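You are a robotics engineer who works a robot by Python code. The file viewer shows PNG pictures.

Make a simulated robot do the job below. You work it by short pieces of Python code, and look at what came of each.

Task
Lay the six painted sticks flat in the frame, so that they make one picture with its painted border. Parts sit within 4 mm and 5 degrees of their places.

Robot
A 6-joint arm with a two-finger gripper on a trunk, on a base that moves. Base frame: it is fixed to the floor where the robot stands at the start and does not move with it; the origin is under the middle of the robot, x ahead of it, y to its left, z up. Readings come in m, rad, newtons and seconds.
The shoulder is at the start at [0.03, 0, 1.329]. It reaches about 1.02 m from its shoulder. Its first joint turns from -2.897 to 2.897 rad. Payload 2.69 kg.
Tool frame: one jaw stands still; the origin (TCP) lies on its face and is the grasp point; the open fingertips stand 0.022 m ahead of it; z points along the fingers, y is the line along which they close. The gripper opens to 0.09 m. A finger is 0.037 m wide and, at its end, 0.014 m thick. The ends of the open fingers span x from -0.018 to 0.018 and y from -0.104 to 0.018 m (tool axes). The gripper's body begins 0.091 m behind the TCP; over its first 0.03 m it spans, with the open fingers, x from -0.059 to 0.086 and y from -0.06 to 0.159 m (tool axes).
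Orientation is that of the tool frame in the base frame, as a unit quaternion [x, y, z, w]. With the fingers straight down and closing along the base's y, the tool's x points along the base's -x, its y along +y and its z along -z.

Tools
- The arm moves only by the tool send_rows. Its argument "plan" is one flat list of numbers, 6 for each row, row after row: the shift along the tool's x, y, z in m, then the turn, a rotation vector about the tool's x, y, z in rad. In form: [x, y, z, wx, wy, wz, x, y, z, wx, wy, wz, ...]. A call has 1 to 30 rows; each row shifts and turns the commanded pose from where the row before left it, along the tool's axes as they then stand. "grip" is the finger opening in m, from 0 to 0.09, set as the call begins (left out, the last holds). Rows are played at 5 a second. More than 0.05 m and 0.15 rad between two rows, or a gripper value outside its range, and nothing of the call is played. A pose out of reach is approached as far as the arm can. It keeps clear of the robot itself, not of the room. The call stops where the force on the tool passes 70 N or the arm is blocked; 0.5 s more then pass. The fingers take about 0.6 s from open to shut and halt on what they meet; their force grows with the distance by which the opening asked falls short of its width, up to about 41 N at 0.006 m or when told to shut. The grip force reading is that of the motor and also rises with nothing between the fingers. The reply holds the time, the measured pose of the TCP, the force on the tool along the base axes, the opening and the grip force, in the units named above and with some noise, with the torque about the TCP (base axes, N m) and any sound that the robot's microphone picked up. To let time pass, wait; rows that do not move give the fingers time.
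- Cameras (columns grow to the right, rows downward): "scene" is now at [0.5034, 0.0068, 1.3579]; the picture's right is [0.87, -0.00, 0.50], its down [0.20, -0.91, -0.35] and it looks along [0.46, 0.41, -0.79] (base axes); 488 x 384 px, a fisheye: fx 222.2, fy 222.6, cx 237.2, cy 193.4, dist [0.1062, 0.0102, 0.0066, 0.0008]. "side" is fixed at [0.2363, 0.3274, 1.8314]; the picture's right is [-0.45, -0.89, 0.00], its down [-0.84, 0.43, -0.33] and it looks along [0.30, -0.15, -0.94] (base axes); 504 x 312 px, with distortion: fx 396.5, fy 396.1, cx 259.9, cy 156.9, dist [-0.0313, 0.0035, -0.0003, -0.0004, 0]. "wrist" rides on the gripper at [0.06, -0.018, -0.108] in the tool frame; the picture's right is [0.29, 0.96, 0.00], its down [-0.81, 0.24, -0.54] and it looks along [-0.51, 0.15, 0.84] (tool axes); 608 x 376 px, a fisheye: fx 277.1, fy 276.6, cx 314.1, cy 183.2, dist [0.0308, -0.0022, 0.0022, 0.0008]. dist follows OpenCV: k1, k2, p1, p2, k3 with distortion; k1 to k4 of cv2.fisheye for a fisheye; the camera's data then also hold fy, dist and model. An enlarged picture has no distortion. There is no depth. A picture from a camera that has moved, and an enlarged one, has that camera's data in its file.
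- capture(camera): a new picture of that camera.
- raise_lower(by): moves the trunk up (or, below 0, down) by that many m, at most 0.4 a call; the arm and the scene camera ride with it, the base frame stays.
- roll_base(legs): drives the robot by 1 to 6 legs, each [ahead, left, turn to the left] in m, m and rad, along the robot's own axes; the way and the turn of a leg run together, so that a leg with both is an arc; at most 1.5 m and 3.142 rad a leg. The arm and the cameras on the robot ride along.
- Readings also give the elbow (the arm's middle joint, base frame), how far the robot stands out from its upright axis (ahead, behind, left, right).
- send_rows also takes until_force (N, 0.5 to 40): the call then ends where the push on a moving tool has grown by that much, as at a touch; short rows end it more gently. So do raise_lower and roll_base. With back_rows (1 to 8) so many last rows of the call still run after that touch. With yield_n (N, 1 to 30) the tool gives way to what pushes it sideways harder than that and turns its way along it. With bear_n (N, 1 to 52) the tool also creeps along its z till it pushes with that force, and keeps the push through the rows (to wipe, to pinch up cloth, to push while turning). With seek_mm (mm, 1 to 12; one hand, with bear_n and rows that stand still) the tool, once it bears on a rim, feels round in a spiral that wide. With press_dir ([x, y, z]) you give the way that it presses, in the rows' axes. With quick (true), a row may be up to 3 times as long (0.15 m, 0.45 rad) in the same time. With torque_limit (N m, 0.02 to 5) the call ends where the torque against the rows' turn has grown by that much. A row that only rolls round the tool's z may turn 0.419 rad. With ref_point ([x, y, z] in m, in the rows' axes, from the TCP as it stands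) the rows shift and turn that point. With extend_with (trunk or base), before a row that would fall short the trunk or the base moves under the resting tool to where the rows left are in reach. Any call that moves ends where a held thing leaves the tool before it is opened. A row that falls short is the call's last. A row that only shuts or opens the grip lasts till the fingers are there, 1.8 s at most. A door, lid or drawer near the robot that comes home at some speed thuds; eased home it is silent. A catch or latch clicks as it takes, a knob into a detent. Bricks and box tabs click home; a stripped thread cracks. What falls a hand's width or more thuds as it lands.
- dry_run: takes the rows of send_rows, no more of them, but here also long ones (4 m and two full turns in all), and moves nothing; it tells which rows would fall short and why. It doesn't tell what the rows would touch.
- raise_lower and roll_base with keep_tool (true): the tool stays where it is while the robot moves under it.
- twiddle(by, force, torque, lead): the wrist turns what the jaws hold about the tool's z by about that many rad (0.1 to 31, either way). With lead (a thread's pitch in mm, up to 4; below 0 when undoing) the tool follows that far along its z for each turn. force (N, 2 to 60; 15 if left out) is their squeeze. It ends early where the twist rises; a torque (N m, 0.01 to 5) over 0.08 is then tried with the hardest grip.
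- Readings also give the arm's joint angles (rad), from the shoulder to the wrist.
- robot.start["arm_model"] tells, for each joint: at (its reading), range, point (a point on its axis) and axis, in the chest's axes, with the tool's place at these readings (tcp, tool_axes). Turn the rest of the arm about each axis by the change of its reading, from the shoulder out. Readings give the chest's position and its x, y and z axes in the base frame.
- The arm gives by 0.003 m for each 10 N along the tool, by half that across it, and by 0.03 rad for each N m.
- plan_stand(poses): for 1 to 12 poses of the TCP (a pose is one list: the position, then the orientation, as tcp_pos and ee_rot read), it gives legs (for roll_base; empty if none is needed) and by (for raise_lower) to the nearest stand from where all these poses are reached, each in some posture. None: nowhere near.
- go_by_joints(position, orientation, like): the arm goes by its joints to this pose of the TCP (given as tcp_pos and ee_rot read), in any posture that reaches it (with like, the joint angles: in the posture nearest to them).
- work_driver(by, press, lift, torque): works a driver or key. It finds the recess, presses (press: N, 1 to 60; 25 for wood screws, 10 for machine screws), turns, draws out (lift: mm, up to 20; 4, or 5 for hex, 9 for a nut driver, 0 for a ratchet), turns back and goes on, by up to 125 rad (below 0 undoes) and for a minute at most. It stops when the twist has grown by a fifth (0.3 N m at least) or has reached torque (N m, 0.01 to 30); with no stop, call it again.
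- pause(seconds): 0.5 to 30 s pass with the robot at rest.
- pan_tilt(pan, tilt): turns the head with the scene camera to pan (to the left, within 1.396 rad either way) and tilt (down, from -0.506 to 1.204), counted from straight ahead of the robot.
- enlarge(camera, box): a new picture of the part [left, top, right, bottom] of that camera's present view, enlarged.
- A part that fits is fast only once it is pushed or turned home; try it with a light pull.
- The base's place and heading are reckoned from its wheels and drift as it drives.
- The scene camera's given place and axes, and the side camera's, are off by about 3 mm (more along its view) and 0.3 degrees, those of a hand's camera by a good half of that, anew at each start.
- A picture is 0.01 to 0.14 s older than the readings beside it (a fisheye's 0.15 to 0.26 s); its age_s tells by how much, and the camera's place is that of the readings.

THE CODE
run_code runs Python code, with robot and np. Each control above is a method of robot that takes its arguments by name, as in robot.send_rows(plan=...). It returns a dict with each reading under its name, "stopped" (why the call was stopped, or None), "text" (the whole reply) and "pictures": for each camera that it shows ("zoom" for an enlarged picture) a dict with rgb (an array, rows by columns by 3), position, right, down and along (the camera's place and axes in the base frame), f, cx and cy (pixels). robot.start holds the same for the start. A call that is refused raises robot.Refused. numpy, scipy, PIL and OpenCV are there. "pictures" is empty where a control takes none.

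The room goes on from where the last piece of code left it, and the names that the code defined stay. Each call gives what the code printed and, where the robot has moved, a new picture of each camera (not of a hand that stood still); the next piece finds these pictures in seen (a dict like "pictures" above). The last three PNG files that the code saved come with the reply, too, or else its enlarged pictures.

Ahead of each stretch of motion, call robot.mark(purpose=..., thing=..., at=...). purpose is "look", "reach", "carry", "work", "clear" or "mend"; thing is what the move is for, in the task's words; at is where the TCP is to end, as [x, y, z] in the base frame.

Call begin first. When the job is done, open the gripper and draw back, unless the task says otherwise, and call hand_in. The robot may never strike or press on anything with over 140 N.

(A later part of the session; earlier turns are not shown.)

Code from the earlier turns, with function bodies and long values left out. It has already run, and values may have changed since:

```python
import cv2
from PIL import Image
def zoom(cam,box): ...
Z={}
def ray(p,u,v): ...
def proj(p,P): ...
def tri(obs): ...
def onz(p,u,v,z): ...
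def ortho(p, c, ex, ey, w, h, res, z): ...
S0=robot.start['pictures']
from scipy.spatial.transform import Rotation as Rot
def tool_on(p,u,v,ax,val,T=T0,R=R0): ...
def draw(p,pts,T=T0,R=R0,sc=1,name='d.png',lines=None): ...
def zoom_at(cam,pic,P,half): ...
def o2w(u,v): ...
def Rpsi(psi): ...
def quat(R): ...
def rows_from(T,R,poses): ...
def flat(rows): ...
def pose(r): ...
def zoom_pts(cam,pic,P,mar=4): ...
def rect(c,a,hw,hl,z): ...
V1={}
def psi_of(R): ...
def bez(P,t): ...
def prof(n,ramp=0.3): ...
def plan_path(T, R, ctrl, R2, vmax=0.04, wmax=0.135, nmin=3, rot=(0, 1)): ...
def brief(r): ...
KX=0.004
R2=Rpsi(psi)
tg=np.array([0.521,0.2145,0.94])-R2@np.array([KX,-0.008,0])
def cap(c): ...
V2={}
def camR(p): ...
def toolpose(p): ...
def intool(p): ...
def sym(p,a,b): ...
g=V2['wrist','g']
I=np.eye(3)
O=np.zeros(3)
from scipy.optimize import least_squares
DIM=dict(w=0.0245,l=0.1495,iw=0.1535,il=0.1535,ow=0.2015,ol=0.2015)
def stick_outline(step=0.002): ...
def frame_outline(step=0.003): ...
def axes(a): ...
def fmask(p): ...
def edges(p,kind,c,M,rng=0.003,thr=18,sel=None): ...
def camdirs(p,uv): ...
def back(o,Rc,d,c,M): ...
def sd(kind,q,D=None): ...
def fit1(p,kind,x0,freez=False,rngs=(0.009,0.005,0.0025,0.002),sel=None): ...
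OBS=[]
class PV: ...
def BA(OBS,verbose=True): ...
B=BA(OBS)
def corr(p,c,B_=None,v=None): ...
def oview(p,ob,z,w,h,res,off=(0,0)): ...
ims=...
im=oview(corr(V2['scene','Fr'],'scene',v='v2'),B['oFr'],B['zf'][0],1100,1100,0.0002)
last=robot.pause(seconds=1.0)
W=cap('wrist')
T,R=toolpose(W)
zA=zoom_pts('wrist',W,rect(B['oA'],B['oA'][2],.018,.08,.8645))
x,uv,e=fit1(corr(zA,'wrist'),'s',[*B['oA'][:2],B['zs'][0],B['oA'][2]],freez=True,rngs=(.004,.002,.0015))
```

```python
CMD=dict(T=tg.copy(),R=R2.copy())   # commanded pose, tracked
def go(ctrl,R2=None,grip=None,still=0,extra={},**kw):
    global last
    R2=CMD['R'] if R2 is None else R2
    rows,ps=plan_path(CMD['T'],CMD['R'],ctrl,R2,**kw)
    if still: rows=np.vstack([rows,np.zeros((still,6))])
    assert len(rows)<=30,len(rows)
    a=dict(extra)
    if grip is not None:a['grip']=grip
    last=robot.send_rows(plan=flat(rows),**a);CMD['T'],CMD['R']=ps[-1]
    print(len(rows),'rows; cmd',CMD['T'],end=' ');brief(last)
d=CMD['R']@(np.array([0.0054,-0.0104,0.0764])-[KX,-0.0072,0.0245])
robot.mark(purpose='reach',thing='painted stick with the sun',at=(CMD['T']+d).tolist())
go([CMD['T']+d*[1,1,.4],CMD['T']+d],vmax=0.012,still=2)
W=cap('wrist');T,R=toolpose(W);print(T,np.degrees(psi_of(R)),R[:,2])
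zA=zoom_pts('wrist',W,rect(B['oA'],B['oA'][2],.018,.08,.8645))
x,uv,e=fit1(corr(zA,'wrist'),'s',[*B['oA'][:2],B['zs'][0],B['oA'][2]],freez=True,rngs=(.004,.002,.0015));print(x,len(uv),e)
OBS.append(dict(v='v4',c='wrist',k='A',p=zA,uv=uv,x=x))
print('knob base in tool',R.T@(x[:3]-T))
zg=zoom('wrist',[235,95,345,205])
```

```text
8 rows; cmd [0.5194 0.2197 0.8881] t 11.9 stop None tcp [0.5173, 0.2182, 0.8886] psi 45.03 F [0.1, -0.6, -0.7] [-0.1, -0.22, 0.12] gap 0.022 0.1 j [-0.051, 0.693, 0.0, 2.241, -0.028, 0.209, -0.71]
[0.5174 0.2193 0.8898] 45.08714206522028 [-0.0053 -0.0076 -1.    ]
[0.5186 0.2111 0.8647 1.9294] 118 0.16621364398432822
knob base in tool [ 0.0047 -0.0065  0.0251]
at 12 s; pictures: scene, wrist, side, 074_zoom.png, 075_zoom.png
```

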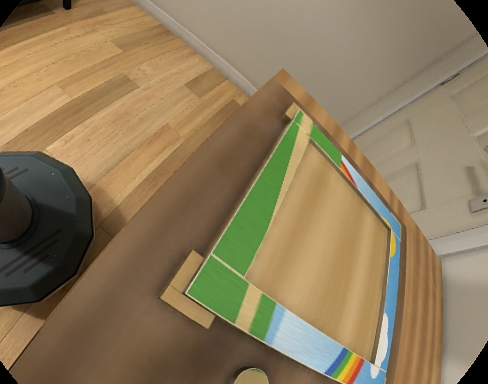

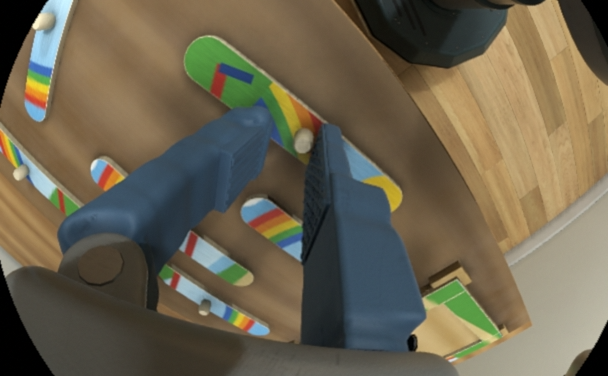

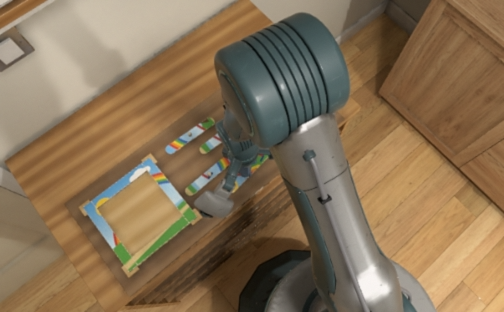

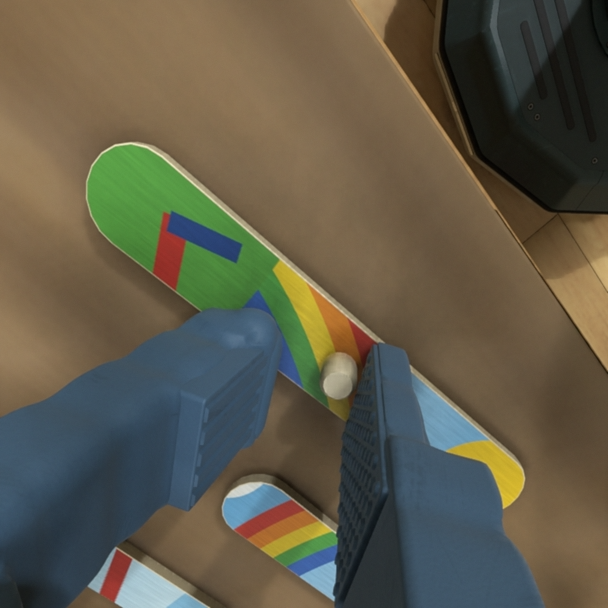

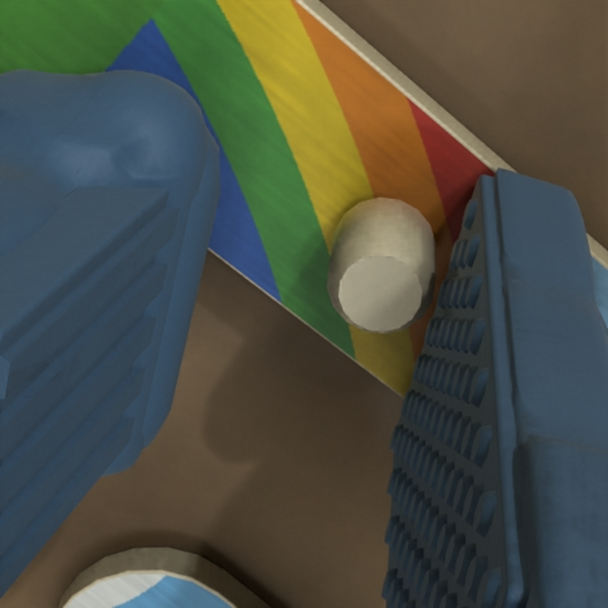

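```python
d=CMD['R']@np.array([0.0005,-0.0005,0.0013])
robot.mark(purpose='reach',thing='painted stick with the sun',at=(CMD['T']+d).tolist())
go([CMD['T']+d],grip=0.0065,nmin=1,still=5)
W=cap('wrist');T,R=toolpose(W);print(T,np.degrees(psi_of(R)),R[:,2])
zA=zoom_pts('wrist',W,rect(B['oA'],B['oA'][2],.018,.08,.8645))
x,uv,e=fit1(corr(zA,'wrist'),'s',[*B['oA'][:2],B['zs'][0],B['oA'][2]],freez=True,rngs=(.004,.002,.0015));print(x,len(uv),e)
print('knob base in tool',R.T@(x[:3]-T))
zg=zoom('wrist',[235,95,345,205])
```

```text
6 rows; cmd [0.5194 0.219  0.8868] t 13.2 stop None tcp [0.5176, 0.2177, 0.8881] psi 45.03 F [-0.4, 1.2, 3.5] [0.51, -0.2, 3.09] gap 0.0053 0.2 j [-0.051, 0.695, 0.0, 2.239, -0.031, 0.209, -0.707]
[0.5178 0.2189 0.8894] 45.11312139491296 [-0.005  -0.0084 -1.    ]
[0.5185 0.2119 0.8648 1.9273] 119 0.16155911190128094
knob base in tool [ 0.0042 -0.0054  0.0247]
at 13 s; pictures: scene, wrist, side, 079_zoom.png, 080_zoom.png
```

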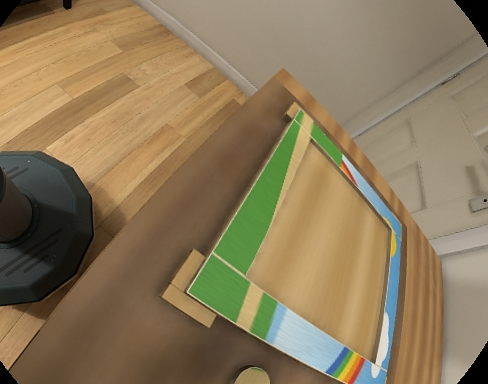

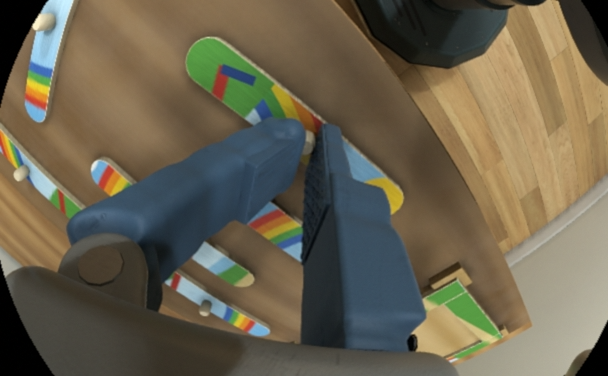

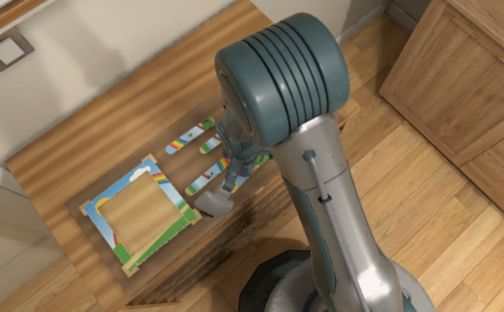

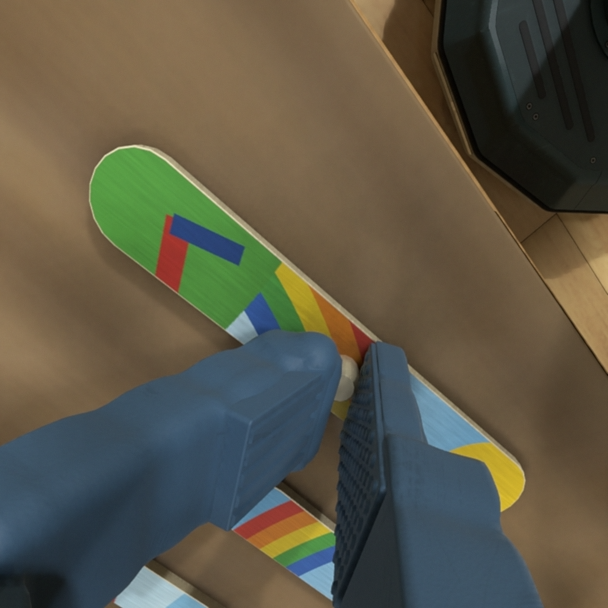

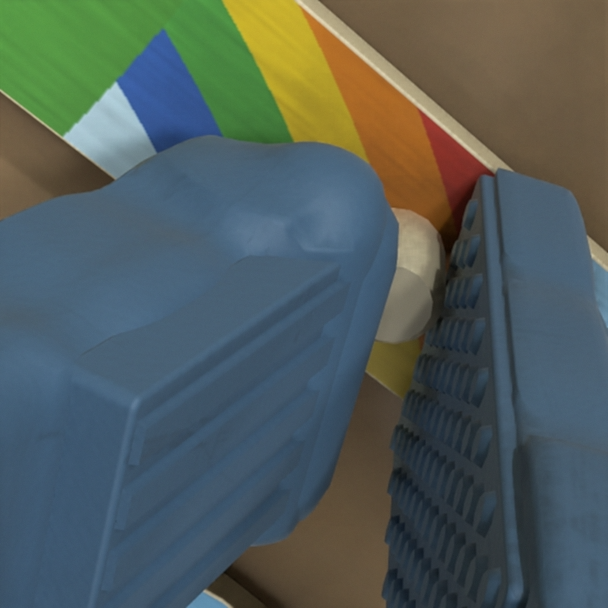

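```python
g5=zoom('wrist',[205,85,355,235])
sg=zoom('side',[190,120,290,215])
Image.fromarray(np.hstack([g['rgb'],g5['rgb']])).save('a.png')
Image.fromarray(cv2.resize(np.clip(Z['g1']['rgb'][0:230,210:504].astype(float)*1.6,0,255).astype(np.uint8),None,fx=3.5,fy=3.5,interpolation=cv2.INTER_CUBIC)).save('b.png')
Image.fromarray(cv2.resize(sg['rgb'],None,fx=2,fy=2,interpolation=cv2.INTER_CUBIC)).save('c.png')
print(last['text'])
```

```text
clock: 13.2
tcp_pos: [0.5176, 0.2177, 0.8881]
ee_rot: [-0.383, 0.924, -0.003, -0.002]
ft_force: [-0.4, 1.2, 3.5]
mean force: [0.51, -0.2, 3.09]
torque: [0.01, -0.04, -0.02]
finger_gap: 0.0053
finger_force: 0.2
joint angles: [-0.051, 0.695, 0.0, 2.239, -0.031, 0.209, -0.707]
elbow: [0.3984, 0.2172, 1.487]
joints allow a turn about the tool's z of: [3.665, -2.269]
trunk travel left (down, up): [-0.268, 0.272]
robot x, y, heading: [0.0841, 0.2018, -0.005]
stands out: [0.497, 0.27, 0.27, 0.27]
chest position: [0.0842, 0.2005, 1.1986]
chest axes: [[1.0, -0.0011, -0.0027], [0.0011, 1.0, -0.0001], [0.0027, 0.0001, 1.0]]
head pan, tilt: [-0.525, -0.422]
at 13 s; pictures: a.png, b.png, c.png
```

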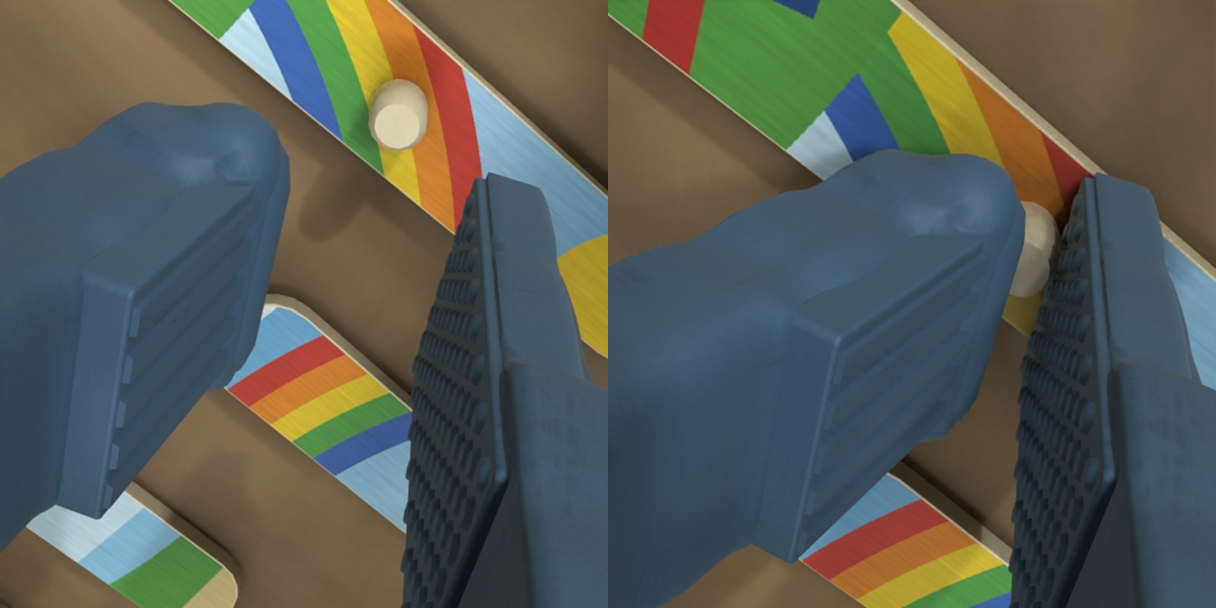

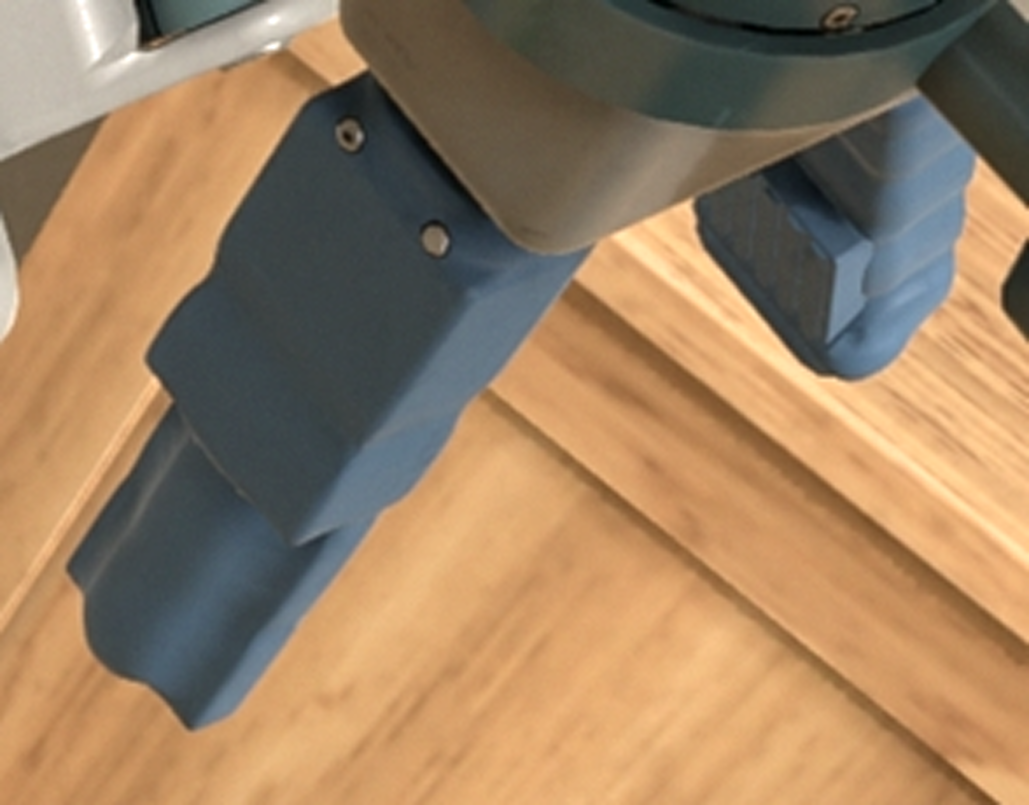

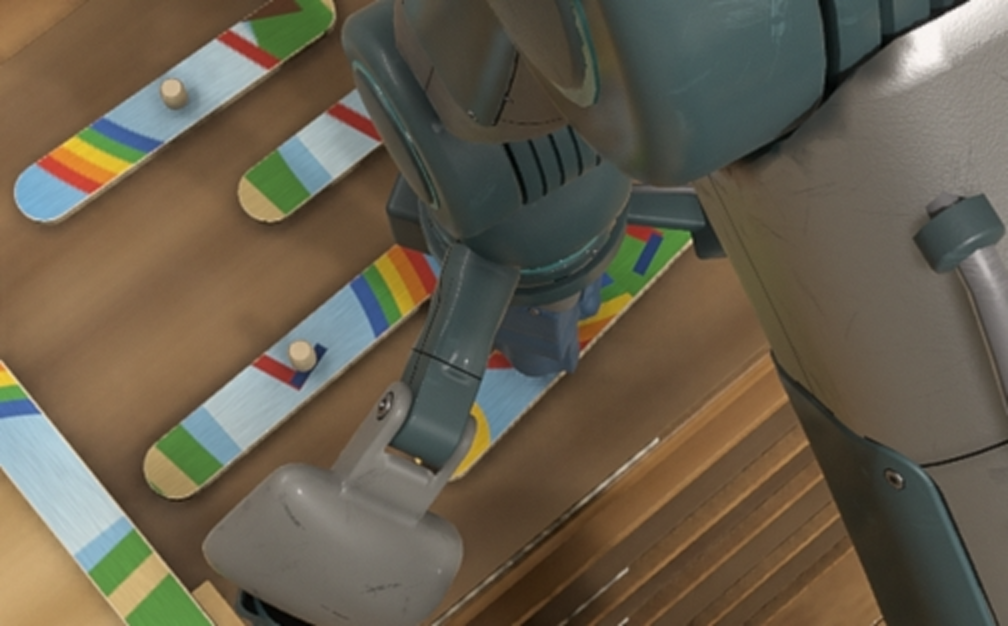

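```python
b5=sym(g5,(230,336),(187,561));f5=sym(g5,(377,237),(322,441));print(b5,f5)
b22=np.array([-0.0326,-0.026]);f22=np.array([-0.0263,0.002])
XP=0.0134
def onx(p,uv,x=XP): return tool_on(intool(p),*uv,0,x,O,I)[1:]
pts={'5':[onx(g5,(230,336)),onx(g5,(377,237)),onx(g5,(183,315))],'22':[onx(g,(132,290)),onx(g,(253,188)),onx(g,(84,272))],'90':[onx(Z['g3'],(437,281)),onx(Z['g3'],(439,217)),onx(Z['g3'],(404,277))]}
for k,v in pts.items(): d=v[1]-v[0];print(k,v,np.linalg.norm(d),np.degrees(np.arctan2(d[0],d[1])))
cz=lambda p:p[1]+1j*p[0]
def rigid(a,b):
    a=np.array([cz(p) for p in a]);b=np.array([cz(p) for p in b])
    r=np.sum((b-b.mean())*np.conj(a-a.mean()));r/=abs(r);t=b.mean()-r*a.mean();h=t/(1-r);return r,t,(h.imag,h.real)
r90,t90,h=rigid(pts['5'],pts['90']);print(np.degrees(np.angle(r90)),h)
r22,t22,h2=rigid(pts['5'],pts['22']);print(np.degrees(np.angle(r22)),h2)
# capsule fit of the tip, in the finger's pose at gap 5.3
sil=[(g5,1,0,[(352,153),(375,158),(395,172),(408,192),(416,215),(412,255),(398,305),(385,350),(370,395),(358,418),(342,433)]),
     (g,r22,t22,[(225,102),(248,107),(268,121),(281,141),(290,170),(286,215),(276,260),(265,305),(252,348),(240,370),(228,384)]),
     (Z['g3'],r90,t90,[(405,177),(425,183),(440,195),(451,212),(456,250),(460,295)])]
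def seg_dist(o,d,c,hl):
    xs=np.linspace(-hl,hl,201);P=np.c_[xs,np.full(201,c[0]),np.full(201,c[1])]-o
    return np.linalg.norm(np.cross(P,d),axis=1).min()
def f(v):
    out=[]
    for p,r_,t_,uvs in sil:
        c=r_*(v[1]+1j*v[0])+t_
        for uv in uvs: out.append(seg_dist(*ray(intool(p),*uv),(c.imag,c.real),v[2])-v[3])
    return np.array(out)*1000
s=least_squares(f,[-0.011,0.005,0.0125,0.006],x_scale=0.001,diff_step=1e-3);print(s.x,s.fun.round(1))
# knob height from the picture before closing
W4=OBS[-1]['p'];q=corr(W4,'wrist');kb=OBS[-1]['x'][:3]
for hh in (0,.010,.011,.012,.013,.014):print(hh,proj(q,kb+[0,0,hh]))
Image.fromarray(cv2.resize(W4['rgb'][335:415,300:380],None,fx=10,fy=10,interpolation=cv2.INTER_CUBIC)).save('a.png')
```

```text
(array([ 0.0133, -0.0235, -0.0296]), array([-0.0133, -0.023 , -0.0296])) (array([ 0.0141, -0.0122, -0.0028]), array([-0.0141, -0.0118, -0.0028]))
5 [array([-0.0235, -0.0298]), array([-0.0121, -0.0012]), array([-0.0279, -0.0284])] 0.030861612104293168 21.641033922080986
22 [array([-0.0328, -0.0264]), array([-0.0267,  0.0028]), array([-0.0372, -0.0254])] 0.029796608786350442 11.741515947900437
90 [array([-0.0725, -0.0318]), array([-0.0894, -0.0047]), array([-0.0769, -0.0333])] 0.031933409645171565 -31.94003375906917
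-53.429560764113184 (np.float64(-0.04690610515530402), np.float64(-0.07958908963964478))
-9.745742847955695 (np.float64(-0.04705129557534619), np.float64(-0.08299363456134533))
[-0.0155  0.0061  0.011   0.0082] [-0.2 -0.1 -0.1 -0.2 -0.1  0.2  0.3  0.4  0.3  0.3  0.4  0.   0.2  0.  -0.2 -0.3  0.1  0.1  0.  -0.4 -0.3  0.   0.1  0.3 -0.  -0.1 -0.3 -0.5]
0 [[338.4243 365.6236]]
0.01 [[337.2545 380.0318]]
0.011 [[337.1293 381.5731]]
0.012 [[337.0026 383.134 ]]
0.013 [[336.8742 384.715 ]]
0.014 [[336.7442 386.3165]]
at 13 s; pictures: a.png
```

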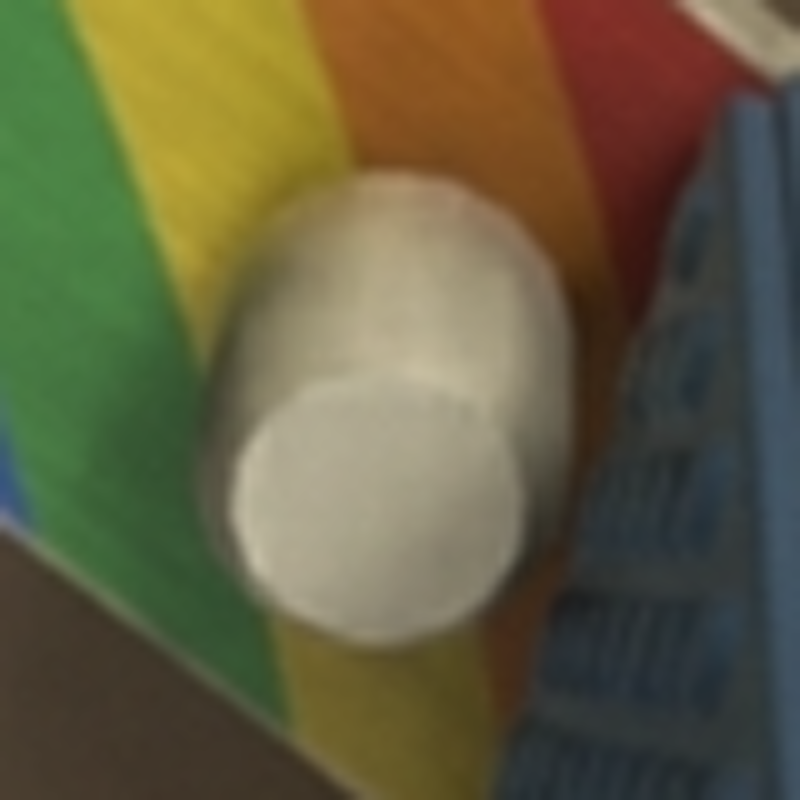

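```python
AM=robot.start['arm_model'];JI=[0,1,3,4,5,6]
CH=np.array([0.0842,0.2005,1.1986]);CA=np.array([[1.0,-0.0011,-0.0027],[0.0011,1.0,0.0002],[0.0027,-0.0002,1.0]]).T
def fk(q):
    P=np.array(AM['tcp']);R=np.array(AM['tool_axes']).T
    for i in JI[::-1]:
        a=np.array(AM['axis'][i]);Q=cv2.Rodrigues(a/np.linalg.norm(a)*(q[i]-AM['at'][i]))[0];o=np.array(AM['point'][i])
        P=o+Q@(P-o);R=Q@R
    return CH+CA@P,CA@R
def ik(T,R,q0):
    q0=np.array(q0,float)
    def f(v):
        q=q0.copy();q[JI]=v;P,Q=fk(q);return np.r_[P-T,0.3*Rot.from_matrix(Q@R.T).as_rotvec(),1e-3*(v-q0[JI])]
    s=least_squares(f,q0[JI],method='lm');q=q0.copy();q[JI]=s.x;return q,np.linalg.norm(s.fun[:6])
print(fk(last['joint angles'])[0],last['tcp_pos'])
TH=np.radians(25)
def Rg(phi,th=None):
    # fingers point down and toward azimuth phi; the hinged finger is the low one
    th=TH if th is None else th
    return Rpsi(phi-np.pi/2)@Rot.from_euler('x',-th).as_matrix()
print(Rg(0))
def slot(i,pitch=0.0251):
    M=axes(B['oFr'][2]);return np.r_[B['oFr'][:2],B['zf'][0]]+M[:,0]*pitch*(i-2.5)
for dl in (25,15):
    print('delta',dl);q=np.array(last['joint angles']);cur=(CMD['T'],np.radians(135),0)
    for k in 'BCFDEA':
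        i='AEDFCB'.index(k);ob=B['o'+k]
        for nm,nx in ((k,(np.r_[ob[:2],0.886],ob[2]+np.pi+np.radians(dl),TH)),('slot',(slot(i)+[0,0,.022],B['oFr'][2]+np.pi+np.radians(dl),TH))):
            qs=[]
            for t in np.linspace(0,1,11):
                q,e=ik(cur[0]*(1-t)+nx[0]*t+[0,0,0.06*np.sin(np.pi*t)],Rg(cur[1]*(1-t)+nx[1]*t,cur[2]*(1-t)+nx[2]*t),q);qs.append(q)
            qs=np.array(qs);print(nm,'%.0f'%np.degrees(nx[1]),q.round(2),'min j6 %.2f'%qs[:,5].min(),'err %.4f'%e);cur=nx
```

```text
[0.5161 0.22   0.8891] [0.5176, 0.2177, 0.8881]
[[-0.      0.9063  0.4226]
 [ 1.      0.      0.    ]
 [ 0.      0.4226 -0.9063]]
delta 25
B 130 [-0.05  0.85  0.    1.91  0.53  0.72 -1.12] min j6 0.21 err 0.0000
slot 219 [-0.52  0.97  0.    1.57 -0.08  1.03 -1.67] min j6 0.72 err 0.0000
C 129 [ 0.09  0.97  0.    1.61  0.4   0.91 -1.06] min j6 0.91 err 0.0000
slot 219 [-0.56  0.98  0.    1.54 -0.06  1.05 -1.65] min j6 0.91 err 0.0000
F 229 [ 0.1   0.93  0.    1.7  -0.49  0.83 -2.14] min j6 0.83 err 0.0000
slot 219 [-0.6   1.    0.    1.51 -0.04  1.07 -1.62] min j6 0.83 err 0.0000
D 306 [-0.36  0.89  0.    1.81 -0.97  0.51 -2.55] min j6 0.51 err 0.0000
slot 219 [-0.64  1.01  0.    1.47 -0.02  1.09 -1.6 ] min j6 0.51 err 0.0000
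E 130 [ 0.23  1.19  0.    1.09  0.27  1.23 -1.06] min j6 1.09 err 0.0000
slot 219 [-0.67  1.03  0.    1.43 -0.    1.12 -1.57] min j6 1.12 err 0.0000
A 316 [-0.24  0.73  0.    2.4  -2.1   0.43 -1.6 ] min j6 0.42 err 0.0000
slot 219 [-0.71  1.05  0.    1.38  0.01  1.15 -1.55] min j6 0.42 err 0.0000
delta 15
B 120 [-0.04  0.84  0.    1.96  0.65  0.67 -1.07] min j6 0.21 err 0.0000
slot 209 [-0.49  0.97  0.    1.57 -0.01  1.04 -1.58] min j6 0.67 err 0.0000
C 119 [ 0.11  0.95  0.    1.66  0.48  0.85 -0.99] min j6 0.85 err 0.0000
slot 209 [-0.53  0.99  0.    1.54  0.01  1.05 -1.55] min j6 0.85 err 0.0000
F 219 [ 0.12  0.95  0.    1.65 -0.4   0.9  -2.07] min j6 0.90 err 0.0000
slot 209 [-0.57  1.    0.    1.51  0.03  1.07 -1.53] min j6 0.90 err 0.0000
D 296 [-0.36  0.91  0.    1.75 -0.84  0.6  -2.51] min j6 0.60 err 0.0000
slot 209 [-0.61  1.01  0.    1.47  0.05  1.09 -1.5 ] min j6 0.60 err 0.0000
E 120 [ 0.25  1.16  0.    1.16  0.34  1.16 -0.96] min j6 1.09 err 0.0000
slot 209 [-0.64  1.03  0.    1.43  0.07  1.11 -1.47] min j6 1.11 err 0.0000
A 306 [-0.26  0.74  0.    2.35 -1.82  0.42 -1.69] min j6 0.42 err 0.0000
slot 209 [-0.68  1.05  0.    1.38  0.08  1.14 -1.44] min j6 0.42 err 0.0000
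at 13 s; pictures: none, as the robot has not moved
```

```python
def psi_of(R): return (np.arctan2(-R[0,1],R[1,1])+np.radians(50))%(2*np.pi)-np.radians(50)
def plan_path(T,R,ctrl,R2,vmax=0.04,wmax=0.135,nmin=3,rot=(0,1)):
    P=[T]+list(ctrl)
    ts=np.linspace(0,1,400);pts=np.array([bez(P,t) for t in ts])
    L=np.r_[0,np.cumsum(np.linalg.norm(np.diff(pts,axis=0),axis=1))]
    p1,p2=psi_of(R),psi_of(R2)
    E1=Rot.from_matrix(Rpsi(p1).T@R).as_rotvec();E2=Rot.from_matrix(Rpsi(p2).T@R2).as_rotvec()
    for n in range(nmin,61):
        ps=[]
        for s in prof(n):
            t=np.interp(s*L[-1],L,ts) if L[-1]>1e-9 else s
            q=np.clip((s-rot[0])/(rot[1]-rot[0]),0,1)
            ps.append((bez(P,t),Rpsi(p1+(p2-p1)*q)@Rot.from_rotvec(E1+(E2-E1)*q).as_matrix()))
        rows=rows_from(T,R,ps)
        if np.linalg.norm(rows[:,:3],axis=1).max()<=vmax and np.linalg.norm(rows[:,3:],axis=1).max()<=wmax: break
    return rows,ps
DELTA=np.radians(20);KX=0.0035
def kb_tool(clear,h0):
    zc=0.0225-(0.011-h0)/np.cos(TH);s=-(0.0051+clear)
    return np.array([KX,s*np.cos(TH)-0.011*np.sin(TH),zc+s*np.sin(TH)+0.011*np.cos(TH)])
print(kb_tool(0.0014,0.002))
UP=np.array([0,0,1.])
ob=B['oB'];R2=Rg(ob[2]+np.pi+DELTA)
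tg=np.r_[ob[:2],B['zs'][0]]-R2@kb_tool(0.0014,0.002)+UP*0.022
robot.mark(purpose='mend',thing='painted stick with the right end of the seesaw',at=tg.tolist())
go([CMD['T']+UP*0.055,tg+UP*0.03,tg],R2,vmax=0.025,wmax=0.08,rot=(0.15,0.9),still=3)
def look_stick(k,freez=True):
    global W,T,R
    W=cap('wrist');T,R=toolpose(W);print('cam tcp',T,'err',T-CMD['T'],'rot err',Rot.from_matrix(R@CMD['R'].T).as_rotvec())
    ob=B['o'+k];z=zoom_pts('wrist',W,rect(ob,ob[2],.018,.08,.8645))
    x,uv,e=fit1(corr(z,'wrist'),'s',[*ob[:2],B['zs'][0],ob[2]],freez=freez,rngs=(.005,.0025,.0015));print(x,len(uv),e)
    print('knob base in tool',R.T@(x[:3]-T))
    return dict(v='t%d'%(last['clock']*10),c='wrist',k=k,p=z,uv=uv,x=x)
o=look_stick('B');OBS.append(o)
```

```text
[ 0.0035 -0.0105  0.0198]
14 rows; cmd [0.5534 0.3082 0.9088] t 16.1 stop None tcp [0.5513, 0.3067, 0.909] psi 35.13 F [0.6, 0.0, 1.2] [-0.03, 0.39, 0.06] gap 0.0057 0.1 j [-0.052, 0.787, 0.0, 1.96, 0.567, 0.719, -1.054]
cam tcp [0.5515 0.3083 0.9099] err [-0.0019  0.0001  0.001 ] rot err [-0.0051  0.0009 -0.0017]
[ 0.552   0.3058  0.8649 -1.3007] 80 0.18837789570820135
knob base in tool [ 0.0009 -0.0209  0.0399]
at 16 s; pictures: scene, wrist, side, 086_zoom.png
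```

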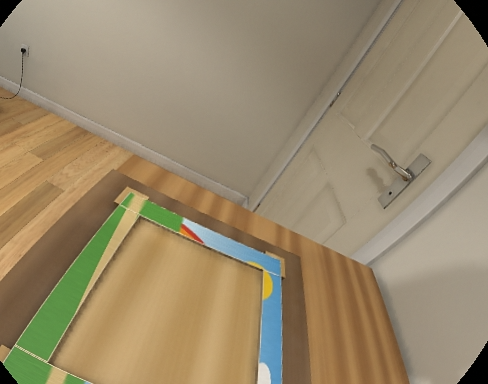

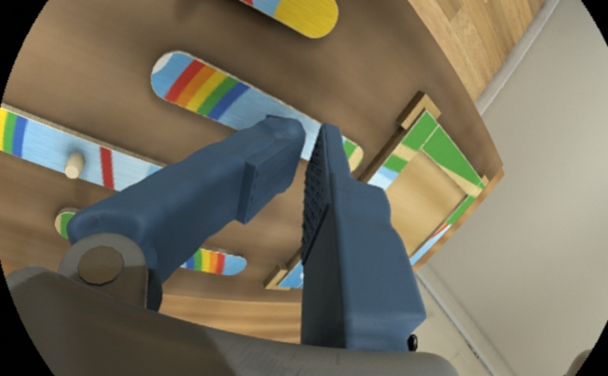

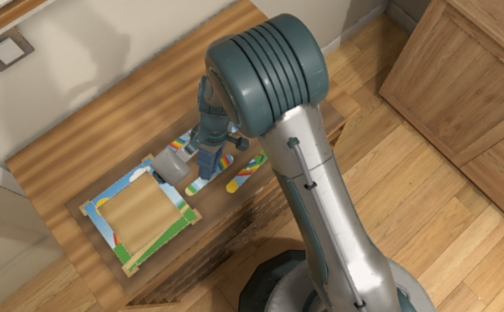

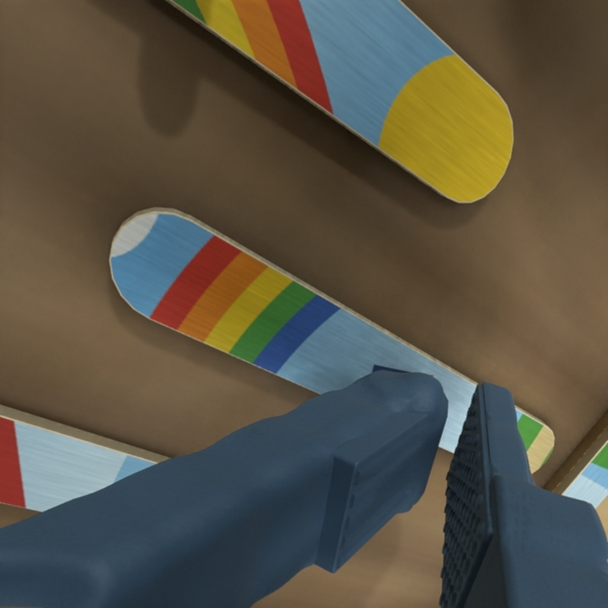

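```python
def overlay(o,name='ov.png',M=None,c=None,kind='s',p=None):
    p=p or corr(o['p'],o['c']);im=cv2.resize(p['rgb'],None,fx=2,fy=2,interpolation=cv2.INTER_CUBIC)
    P,_=stick_outline() if kind=='s' else frame_outline()
    M=axes(o['x'][3]) if M is None else M;c=o['x'][:3] if c is None else c
    for u,v in proj(p,c+P@M[:,:2].T):cv2.circle(im,(int(2*u+1),int(2*v+1)),1,(255,0,255),-1)
    for u,v in o['uv']:cv2.circle(im,(int(2*u+1),int(2*v+1)),3,(0,255,0),1)
    Image.fromarray(im).save(name)
d=o['x'][:3]-T-R@kb_tool(0.0016,0.002);print(d)
robot.mark(purpose='reach',thing='painted stick with the right end of the seesaw',at=(CMD['T']+d).tolist())
go([CMD['T']+d*[1,1,.15],CMD['T']+d*[1,1,.3],CMD['T']+d],grip=0.012,vmax=0.0045,still=3)
o=look_stick('B');OBS.append(o);overlay(o)
zg=zoom('wrist',[235,95,345,205]);Image.fromarray(zg['rgb']).save('zg.png')
```

```text
[ 0.0025  0.0008 -0.0226]
10 rows; cmd [0.5559 0.309  0.8863] t 18.2 stop None tcp [0.554, 0.3089, 0.888] psi 35.15 F [-0.7, 0.5, 2.9] [0.23, 0.12, 3.03] gap 0.0115 0.0 j [-0.056, 0.84, 0.0, 1.937, 0.586, 0.693, -1.077]
cam tcp [0.5549 0.3095 0.8875] err [-0.0011  0.0006  0.0012] rot err [-0.0054  0.0001 -0.0028]
[ 0.5523  0.3063  0.8642 -1.303 ] 66 0.18259346564475268
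knob base in tool [ 0.0039 -0.0108  0.0206]
at 18 s; pictures: scene, wrist, side, ov.png, zg.png
```

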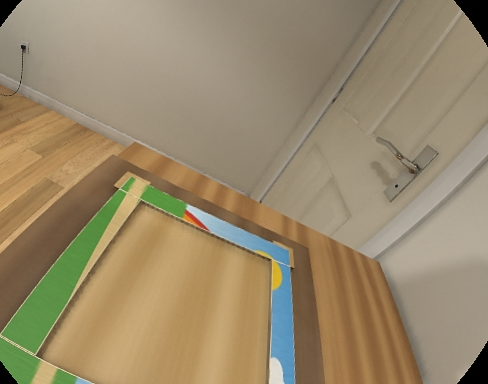

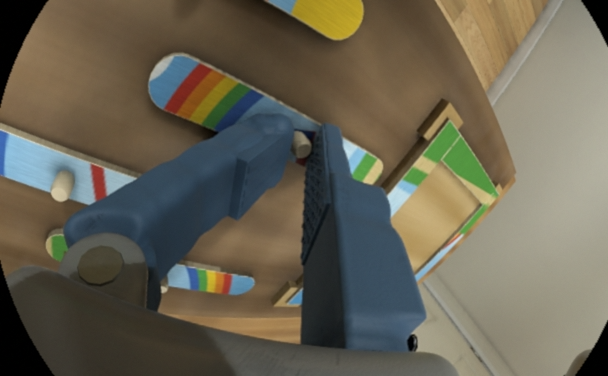

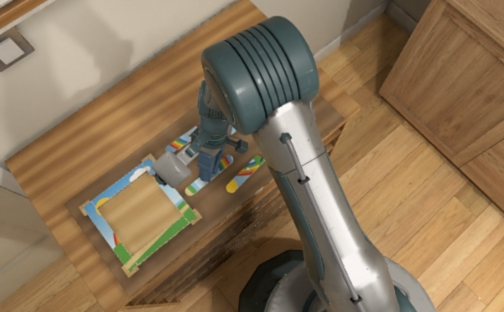

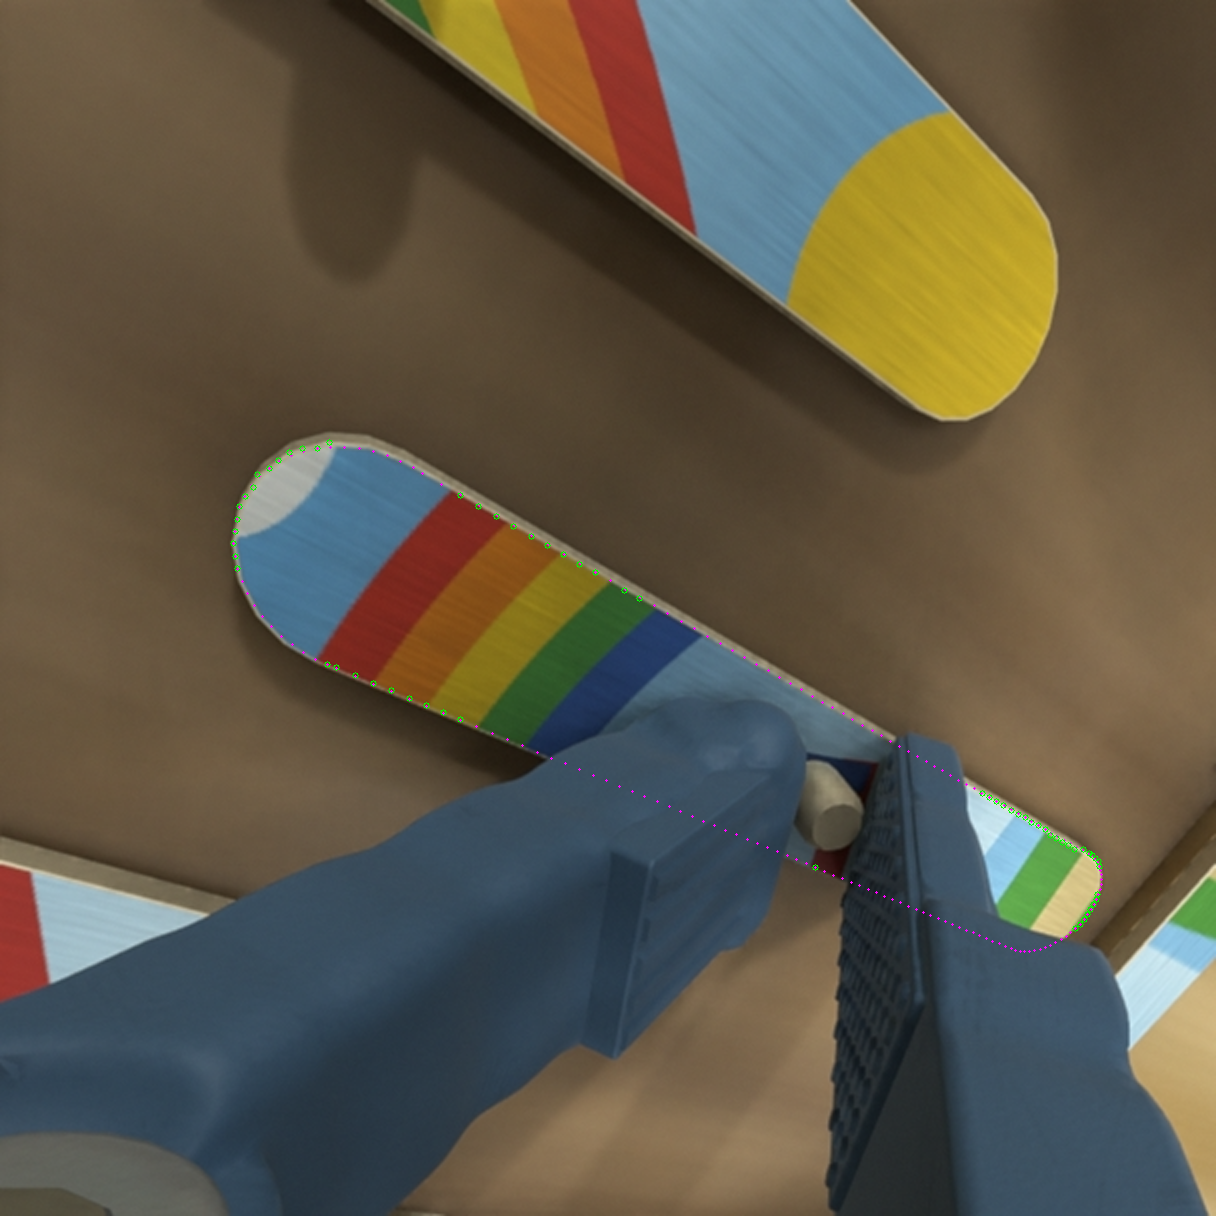

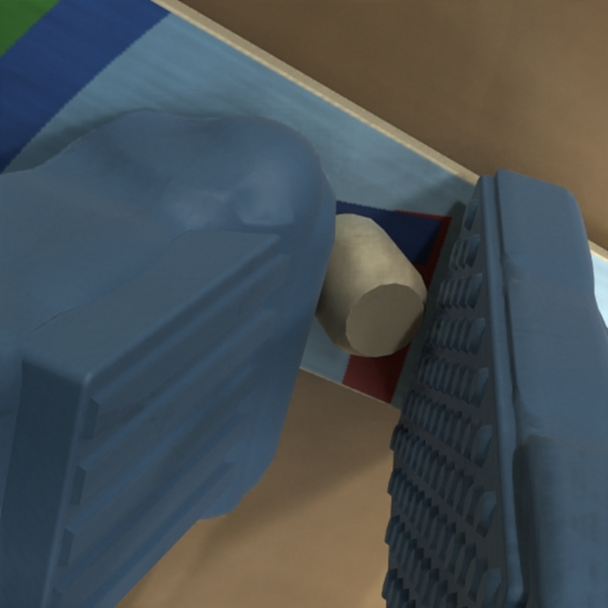

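```python
robot.mark(purpose='reach',thing='painted stick with the right end of the seesaw',at=CMD['T'].tolist())
go([CMD['T']-UP*0.0004],grip=0.003,nmin=1,still=4)
POLY=[[(326,122),(342,125),(354,176),(388,185),(396,222),(418,280),(430,330),(420,376),(298,376),(300,260),(301,185),(311,150),(321,123)],
      [(306,130),(304,150),(295,186),(252,226),(232,226),(170,300),(60,300),(62,222),(190,150),(240,121),(262,111),(290,114)]]
PD=[camdirs(S0['wrist'],np.vstack([np.linspace(a,b,8) for a,b in zip(pl,pl[1:]+pl[:1])])) for pl in POLY]
fmask_col=fmask
def fmask(p):
    H,Wd=p['rgb'].shape[:2];m=np.zeros((H,Wd),np.uint8)
    if Wd!=608:return m
    for d in PD:
        uv=proj(p,p['position']+d@camR(p).T);cv2.fillPoly(m,[np.round(uv).astype(np.int32)],1)
    return m
o=look_stick('B');overlay(o)
zg=zoom('wrist',[235,95,345,205]);Image.fromarray(zg['rgb']).save('zg.png')
```

```text
5 rows; cmd [0.5559 0.309  0.8859] t 19.8 stop None tcp [0.5536, 0.3088, 0.8858] psi 35.13 F [1.1, -0.7, 3.6] [1.25, -0.25, 2.76] gap 0.0069 32.8 j [-0.054, 0.843, 0.0, 1.937, 0.59, 0.696, -1.082]
cam tcp [0.5533 0.3095 0.8863] err [-0.0026  0.0005  0.0005] rot err [-0.0003  0.0044 -0.0021]
[ 0.5495  0.3081  0.8642 -1.3089] 103 0.24892793234244578
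knob base in tool [ 0.0038 -0.0084  0.0205]
at 20 s; pictures: scene, wrist, side, ov.png, zg.png
```

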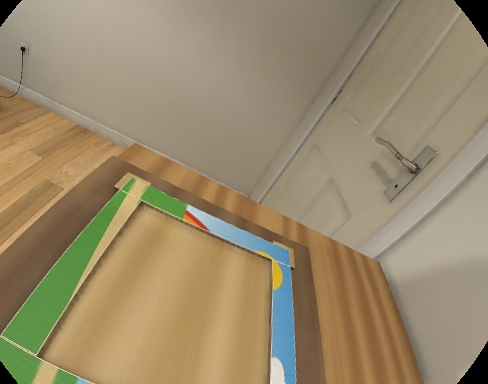

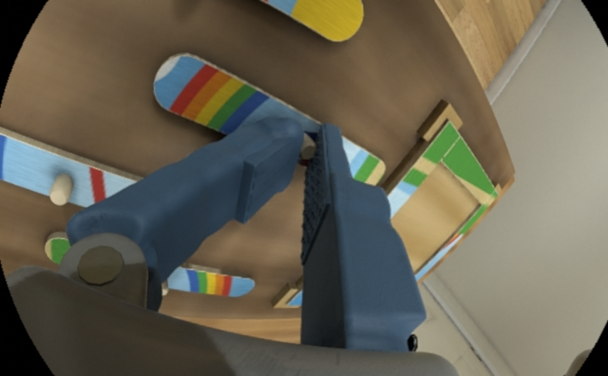

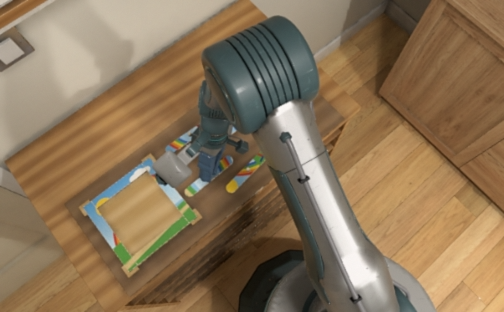

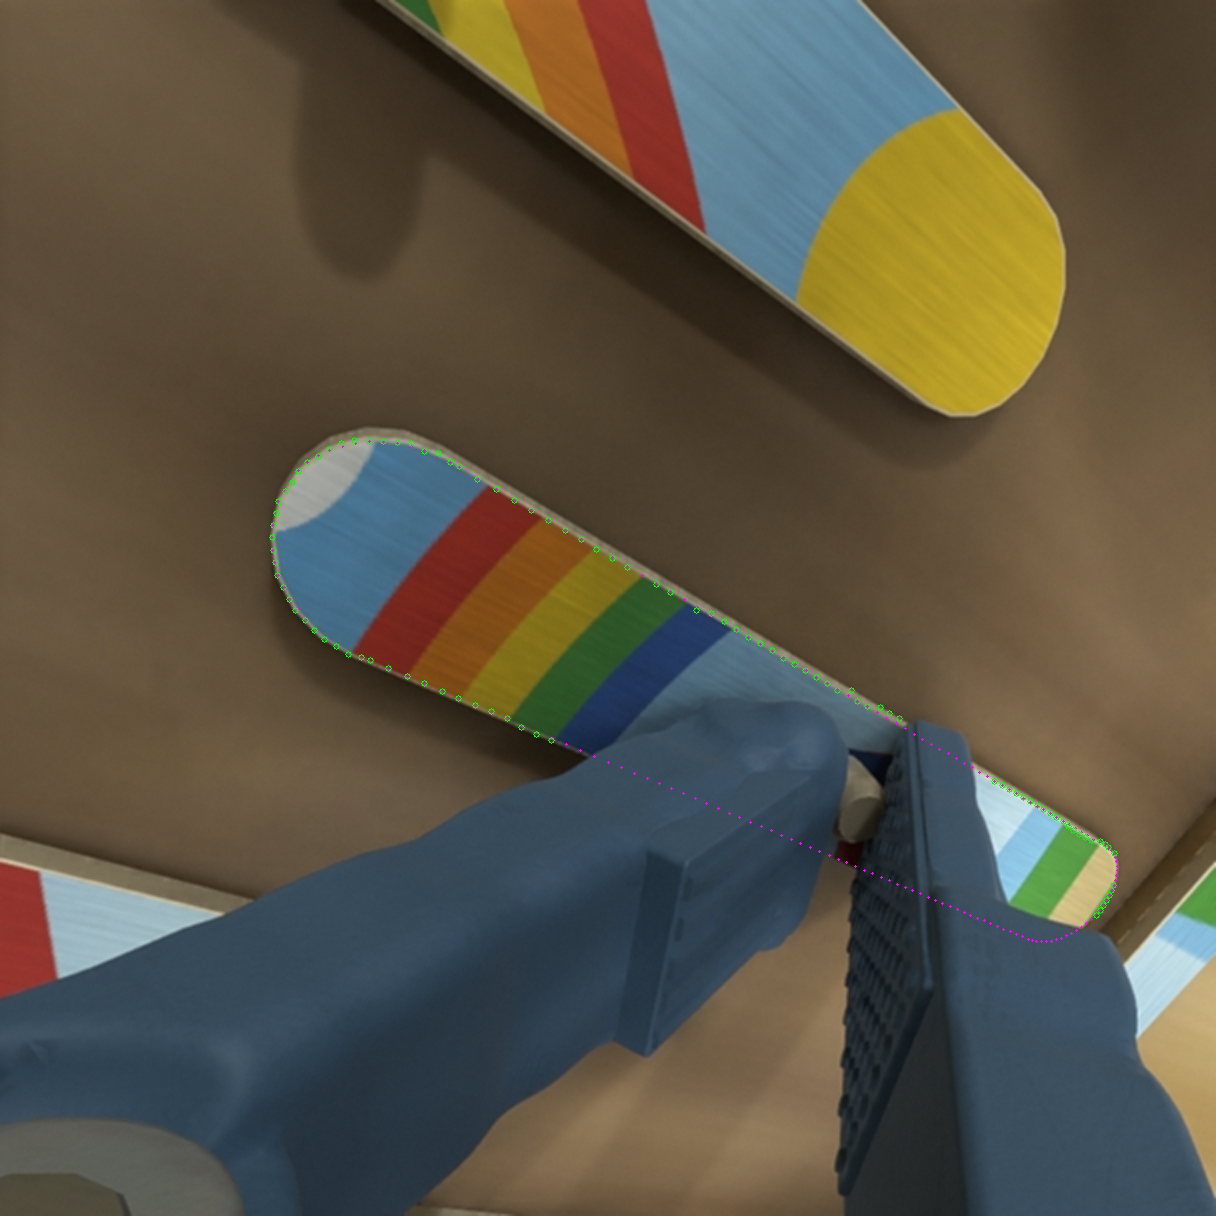

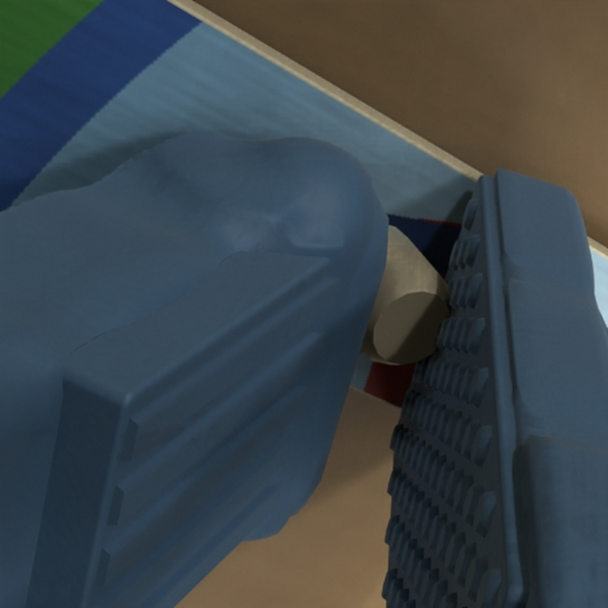

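```python
def tcam(p):
    q=corr(intool(p),'wrist');return q
def fit6(q,kind,c,M,rngs=(.004,.002,.0012),sel=None,wt=1.0):
    c0,M0=c.copy(),M.copy();v=np.zeros(6)
    un=lambda v:(c0+v[:3],M0@cv2.Rodrigues(v[3:].copy())[0])
    for rng in rngs:
        uv=edges(q,kind,*un(v),rng,sel=sel);d=camdirs(q,uv)
        f=lambda v:np.r_[sd(kind,back(q['position'],camR(q),d,*un(v)))*1000,v*[10,10,10,wt,wt,.5]]
        s=least_squares(f,v,loss='cauchy',f_scale=rng*1000/6,x_scale=0.001);v=s.x
    e=s.fun[:-6];k=np.abs(e)<0.7
    sdv=np.sqrt(np.diag(np.linalg.inv(s.jac.T@s.jac)))*0.2
    return *un(v),uv[k],np.sqrt(np.mean(e[k]**2)),sdv
Hc,HM=R.T@(o['x'][:3]-T),R.T@axes(o['x'][3])
c_,M_,uv,e,sdv=fit6(tcam(o['p']),'s',Hc,HM);print(c_,Rot.from_matrix(HM.T@M_).as_rotvec(),len(uv),e,sdv)
Hc0,HM0=c_,M_
robot.mark(purpose='carry',thing='painted stick with the right end of the seesaw',at=(CMD['T']+UP*0.02).tolist())
go([CMD['T']+UP*0.02],vmax=0.007,still=1)
def held():
    global Hc,HM,W,T,R,zh
    W=cap('wrist');T,R=toolpose(W)
    zh=zoom('wrist',[135,25,400,205])
    Hc,HM,uv,e,sdv=fit6(tcam(zh),'s',Hc,HM)
    print('held',Hc,'turn since grip (pitch,roll,yaw)',Rot.from_matrix(HM0.T@HM).as_rotvec(),len(uv),'%.2f'%e,'normal in world',R@HM[:,2])
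    overlay(dict(uv=uv),M=HM,c=Hc,p=tcam(zh))
held()
```

```text
[ 0.0037 -0.0086  0.0209] [-0.0065  0.022   0.0014] 103 0.1877394811853522 [0.0001 0.0002 0.0004 0.006  0.0203 0.0015]
5 rows; cmd [0.5559 0.309  0.9059] t 21.0 stop None tcp [0.5536, 0.3097, 0.9062] psi 35.38 F [-0.4, 0.0, 0.5] None gap 0.0065 31.6 j [-0.056, 0.799, 0.0, 1.948, 0.567, 0.719, -1.051]
held [ 0.0063 -0.0053  0.0119] turn since grip (pitch,roll,yaw) [ 0.1544 -0.1849 -0.0485] 76 0.18 normal in world [0.1225 0.1851 0.9751]
at 21 s; pictures: scene, wrist, side, ov.png
```

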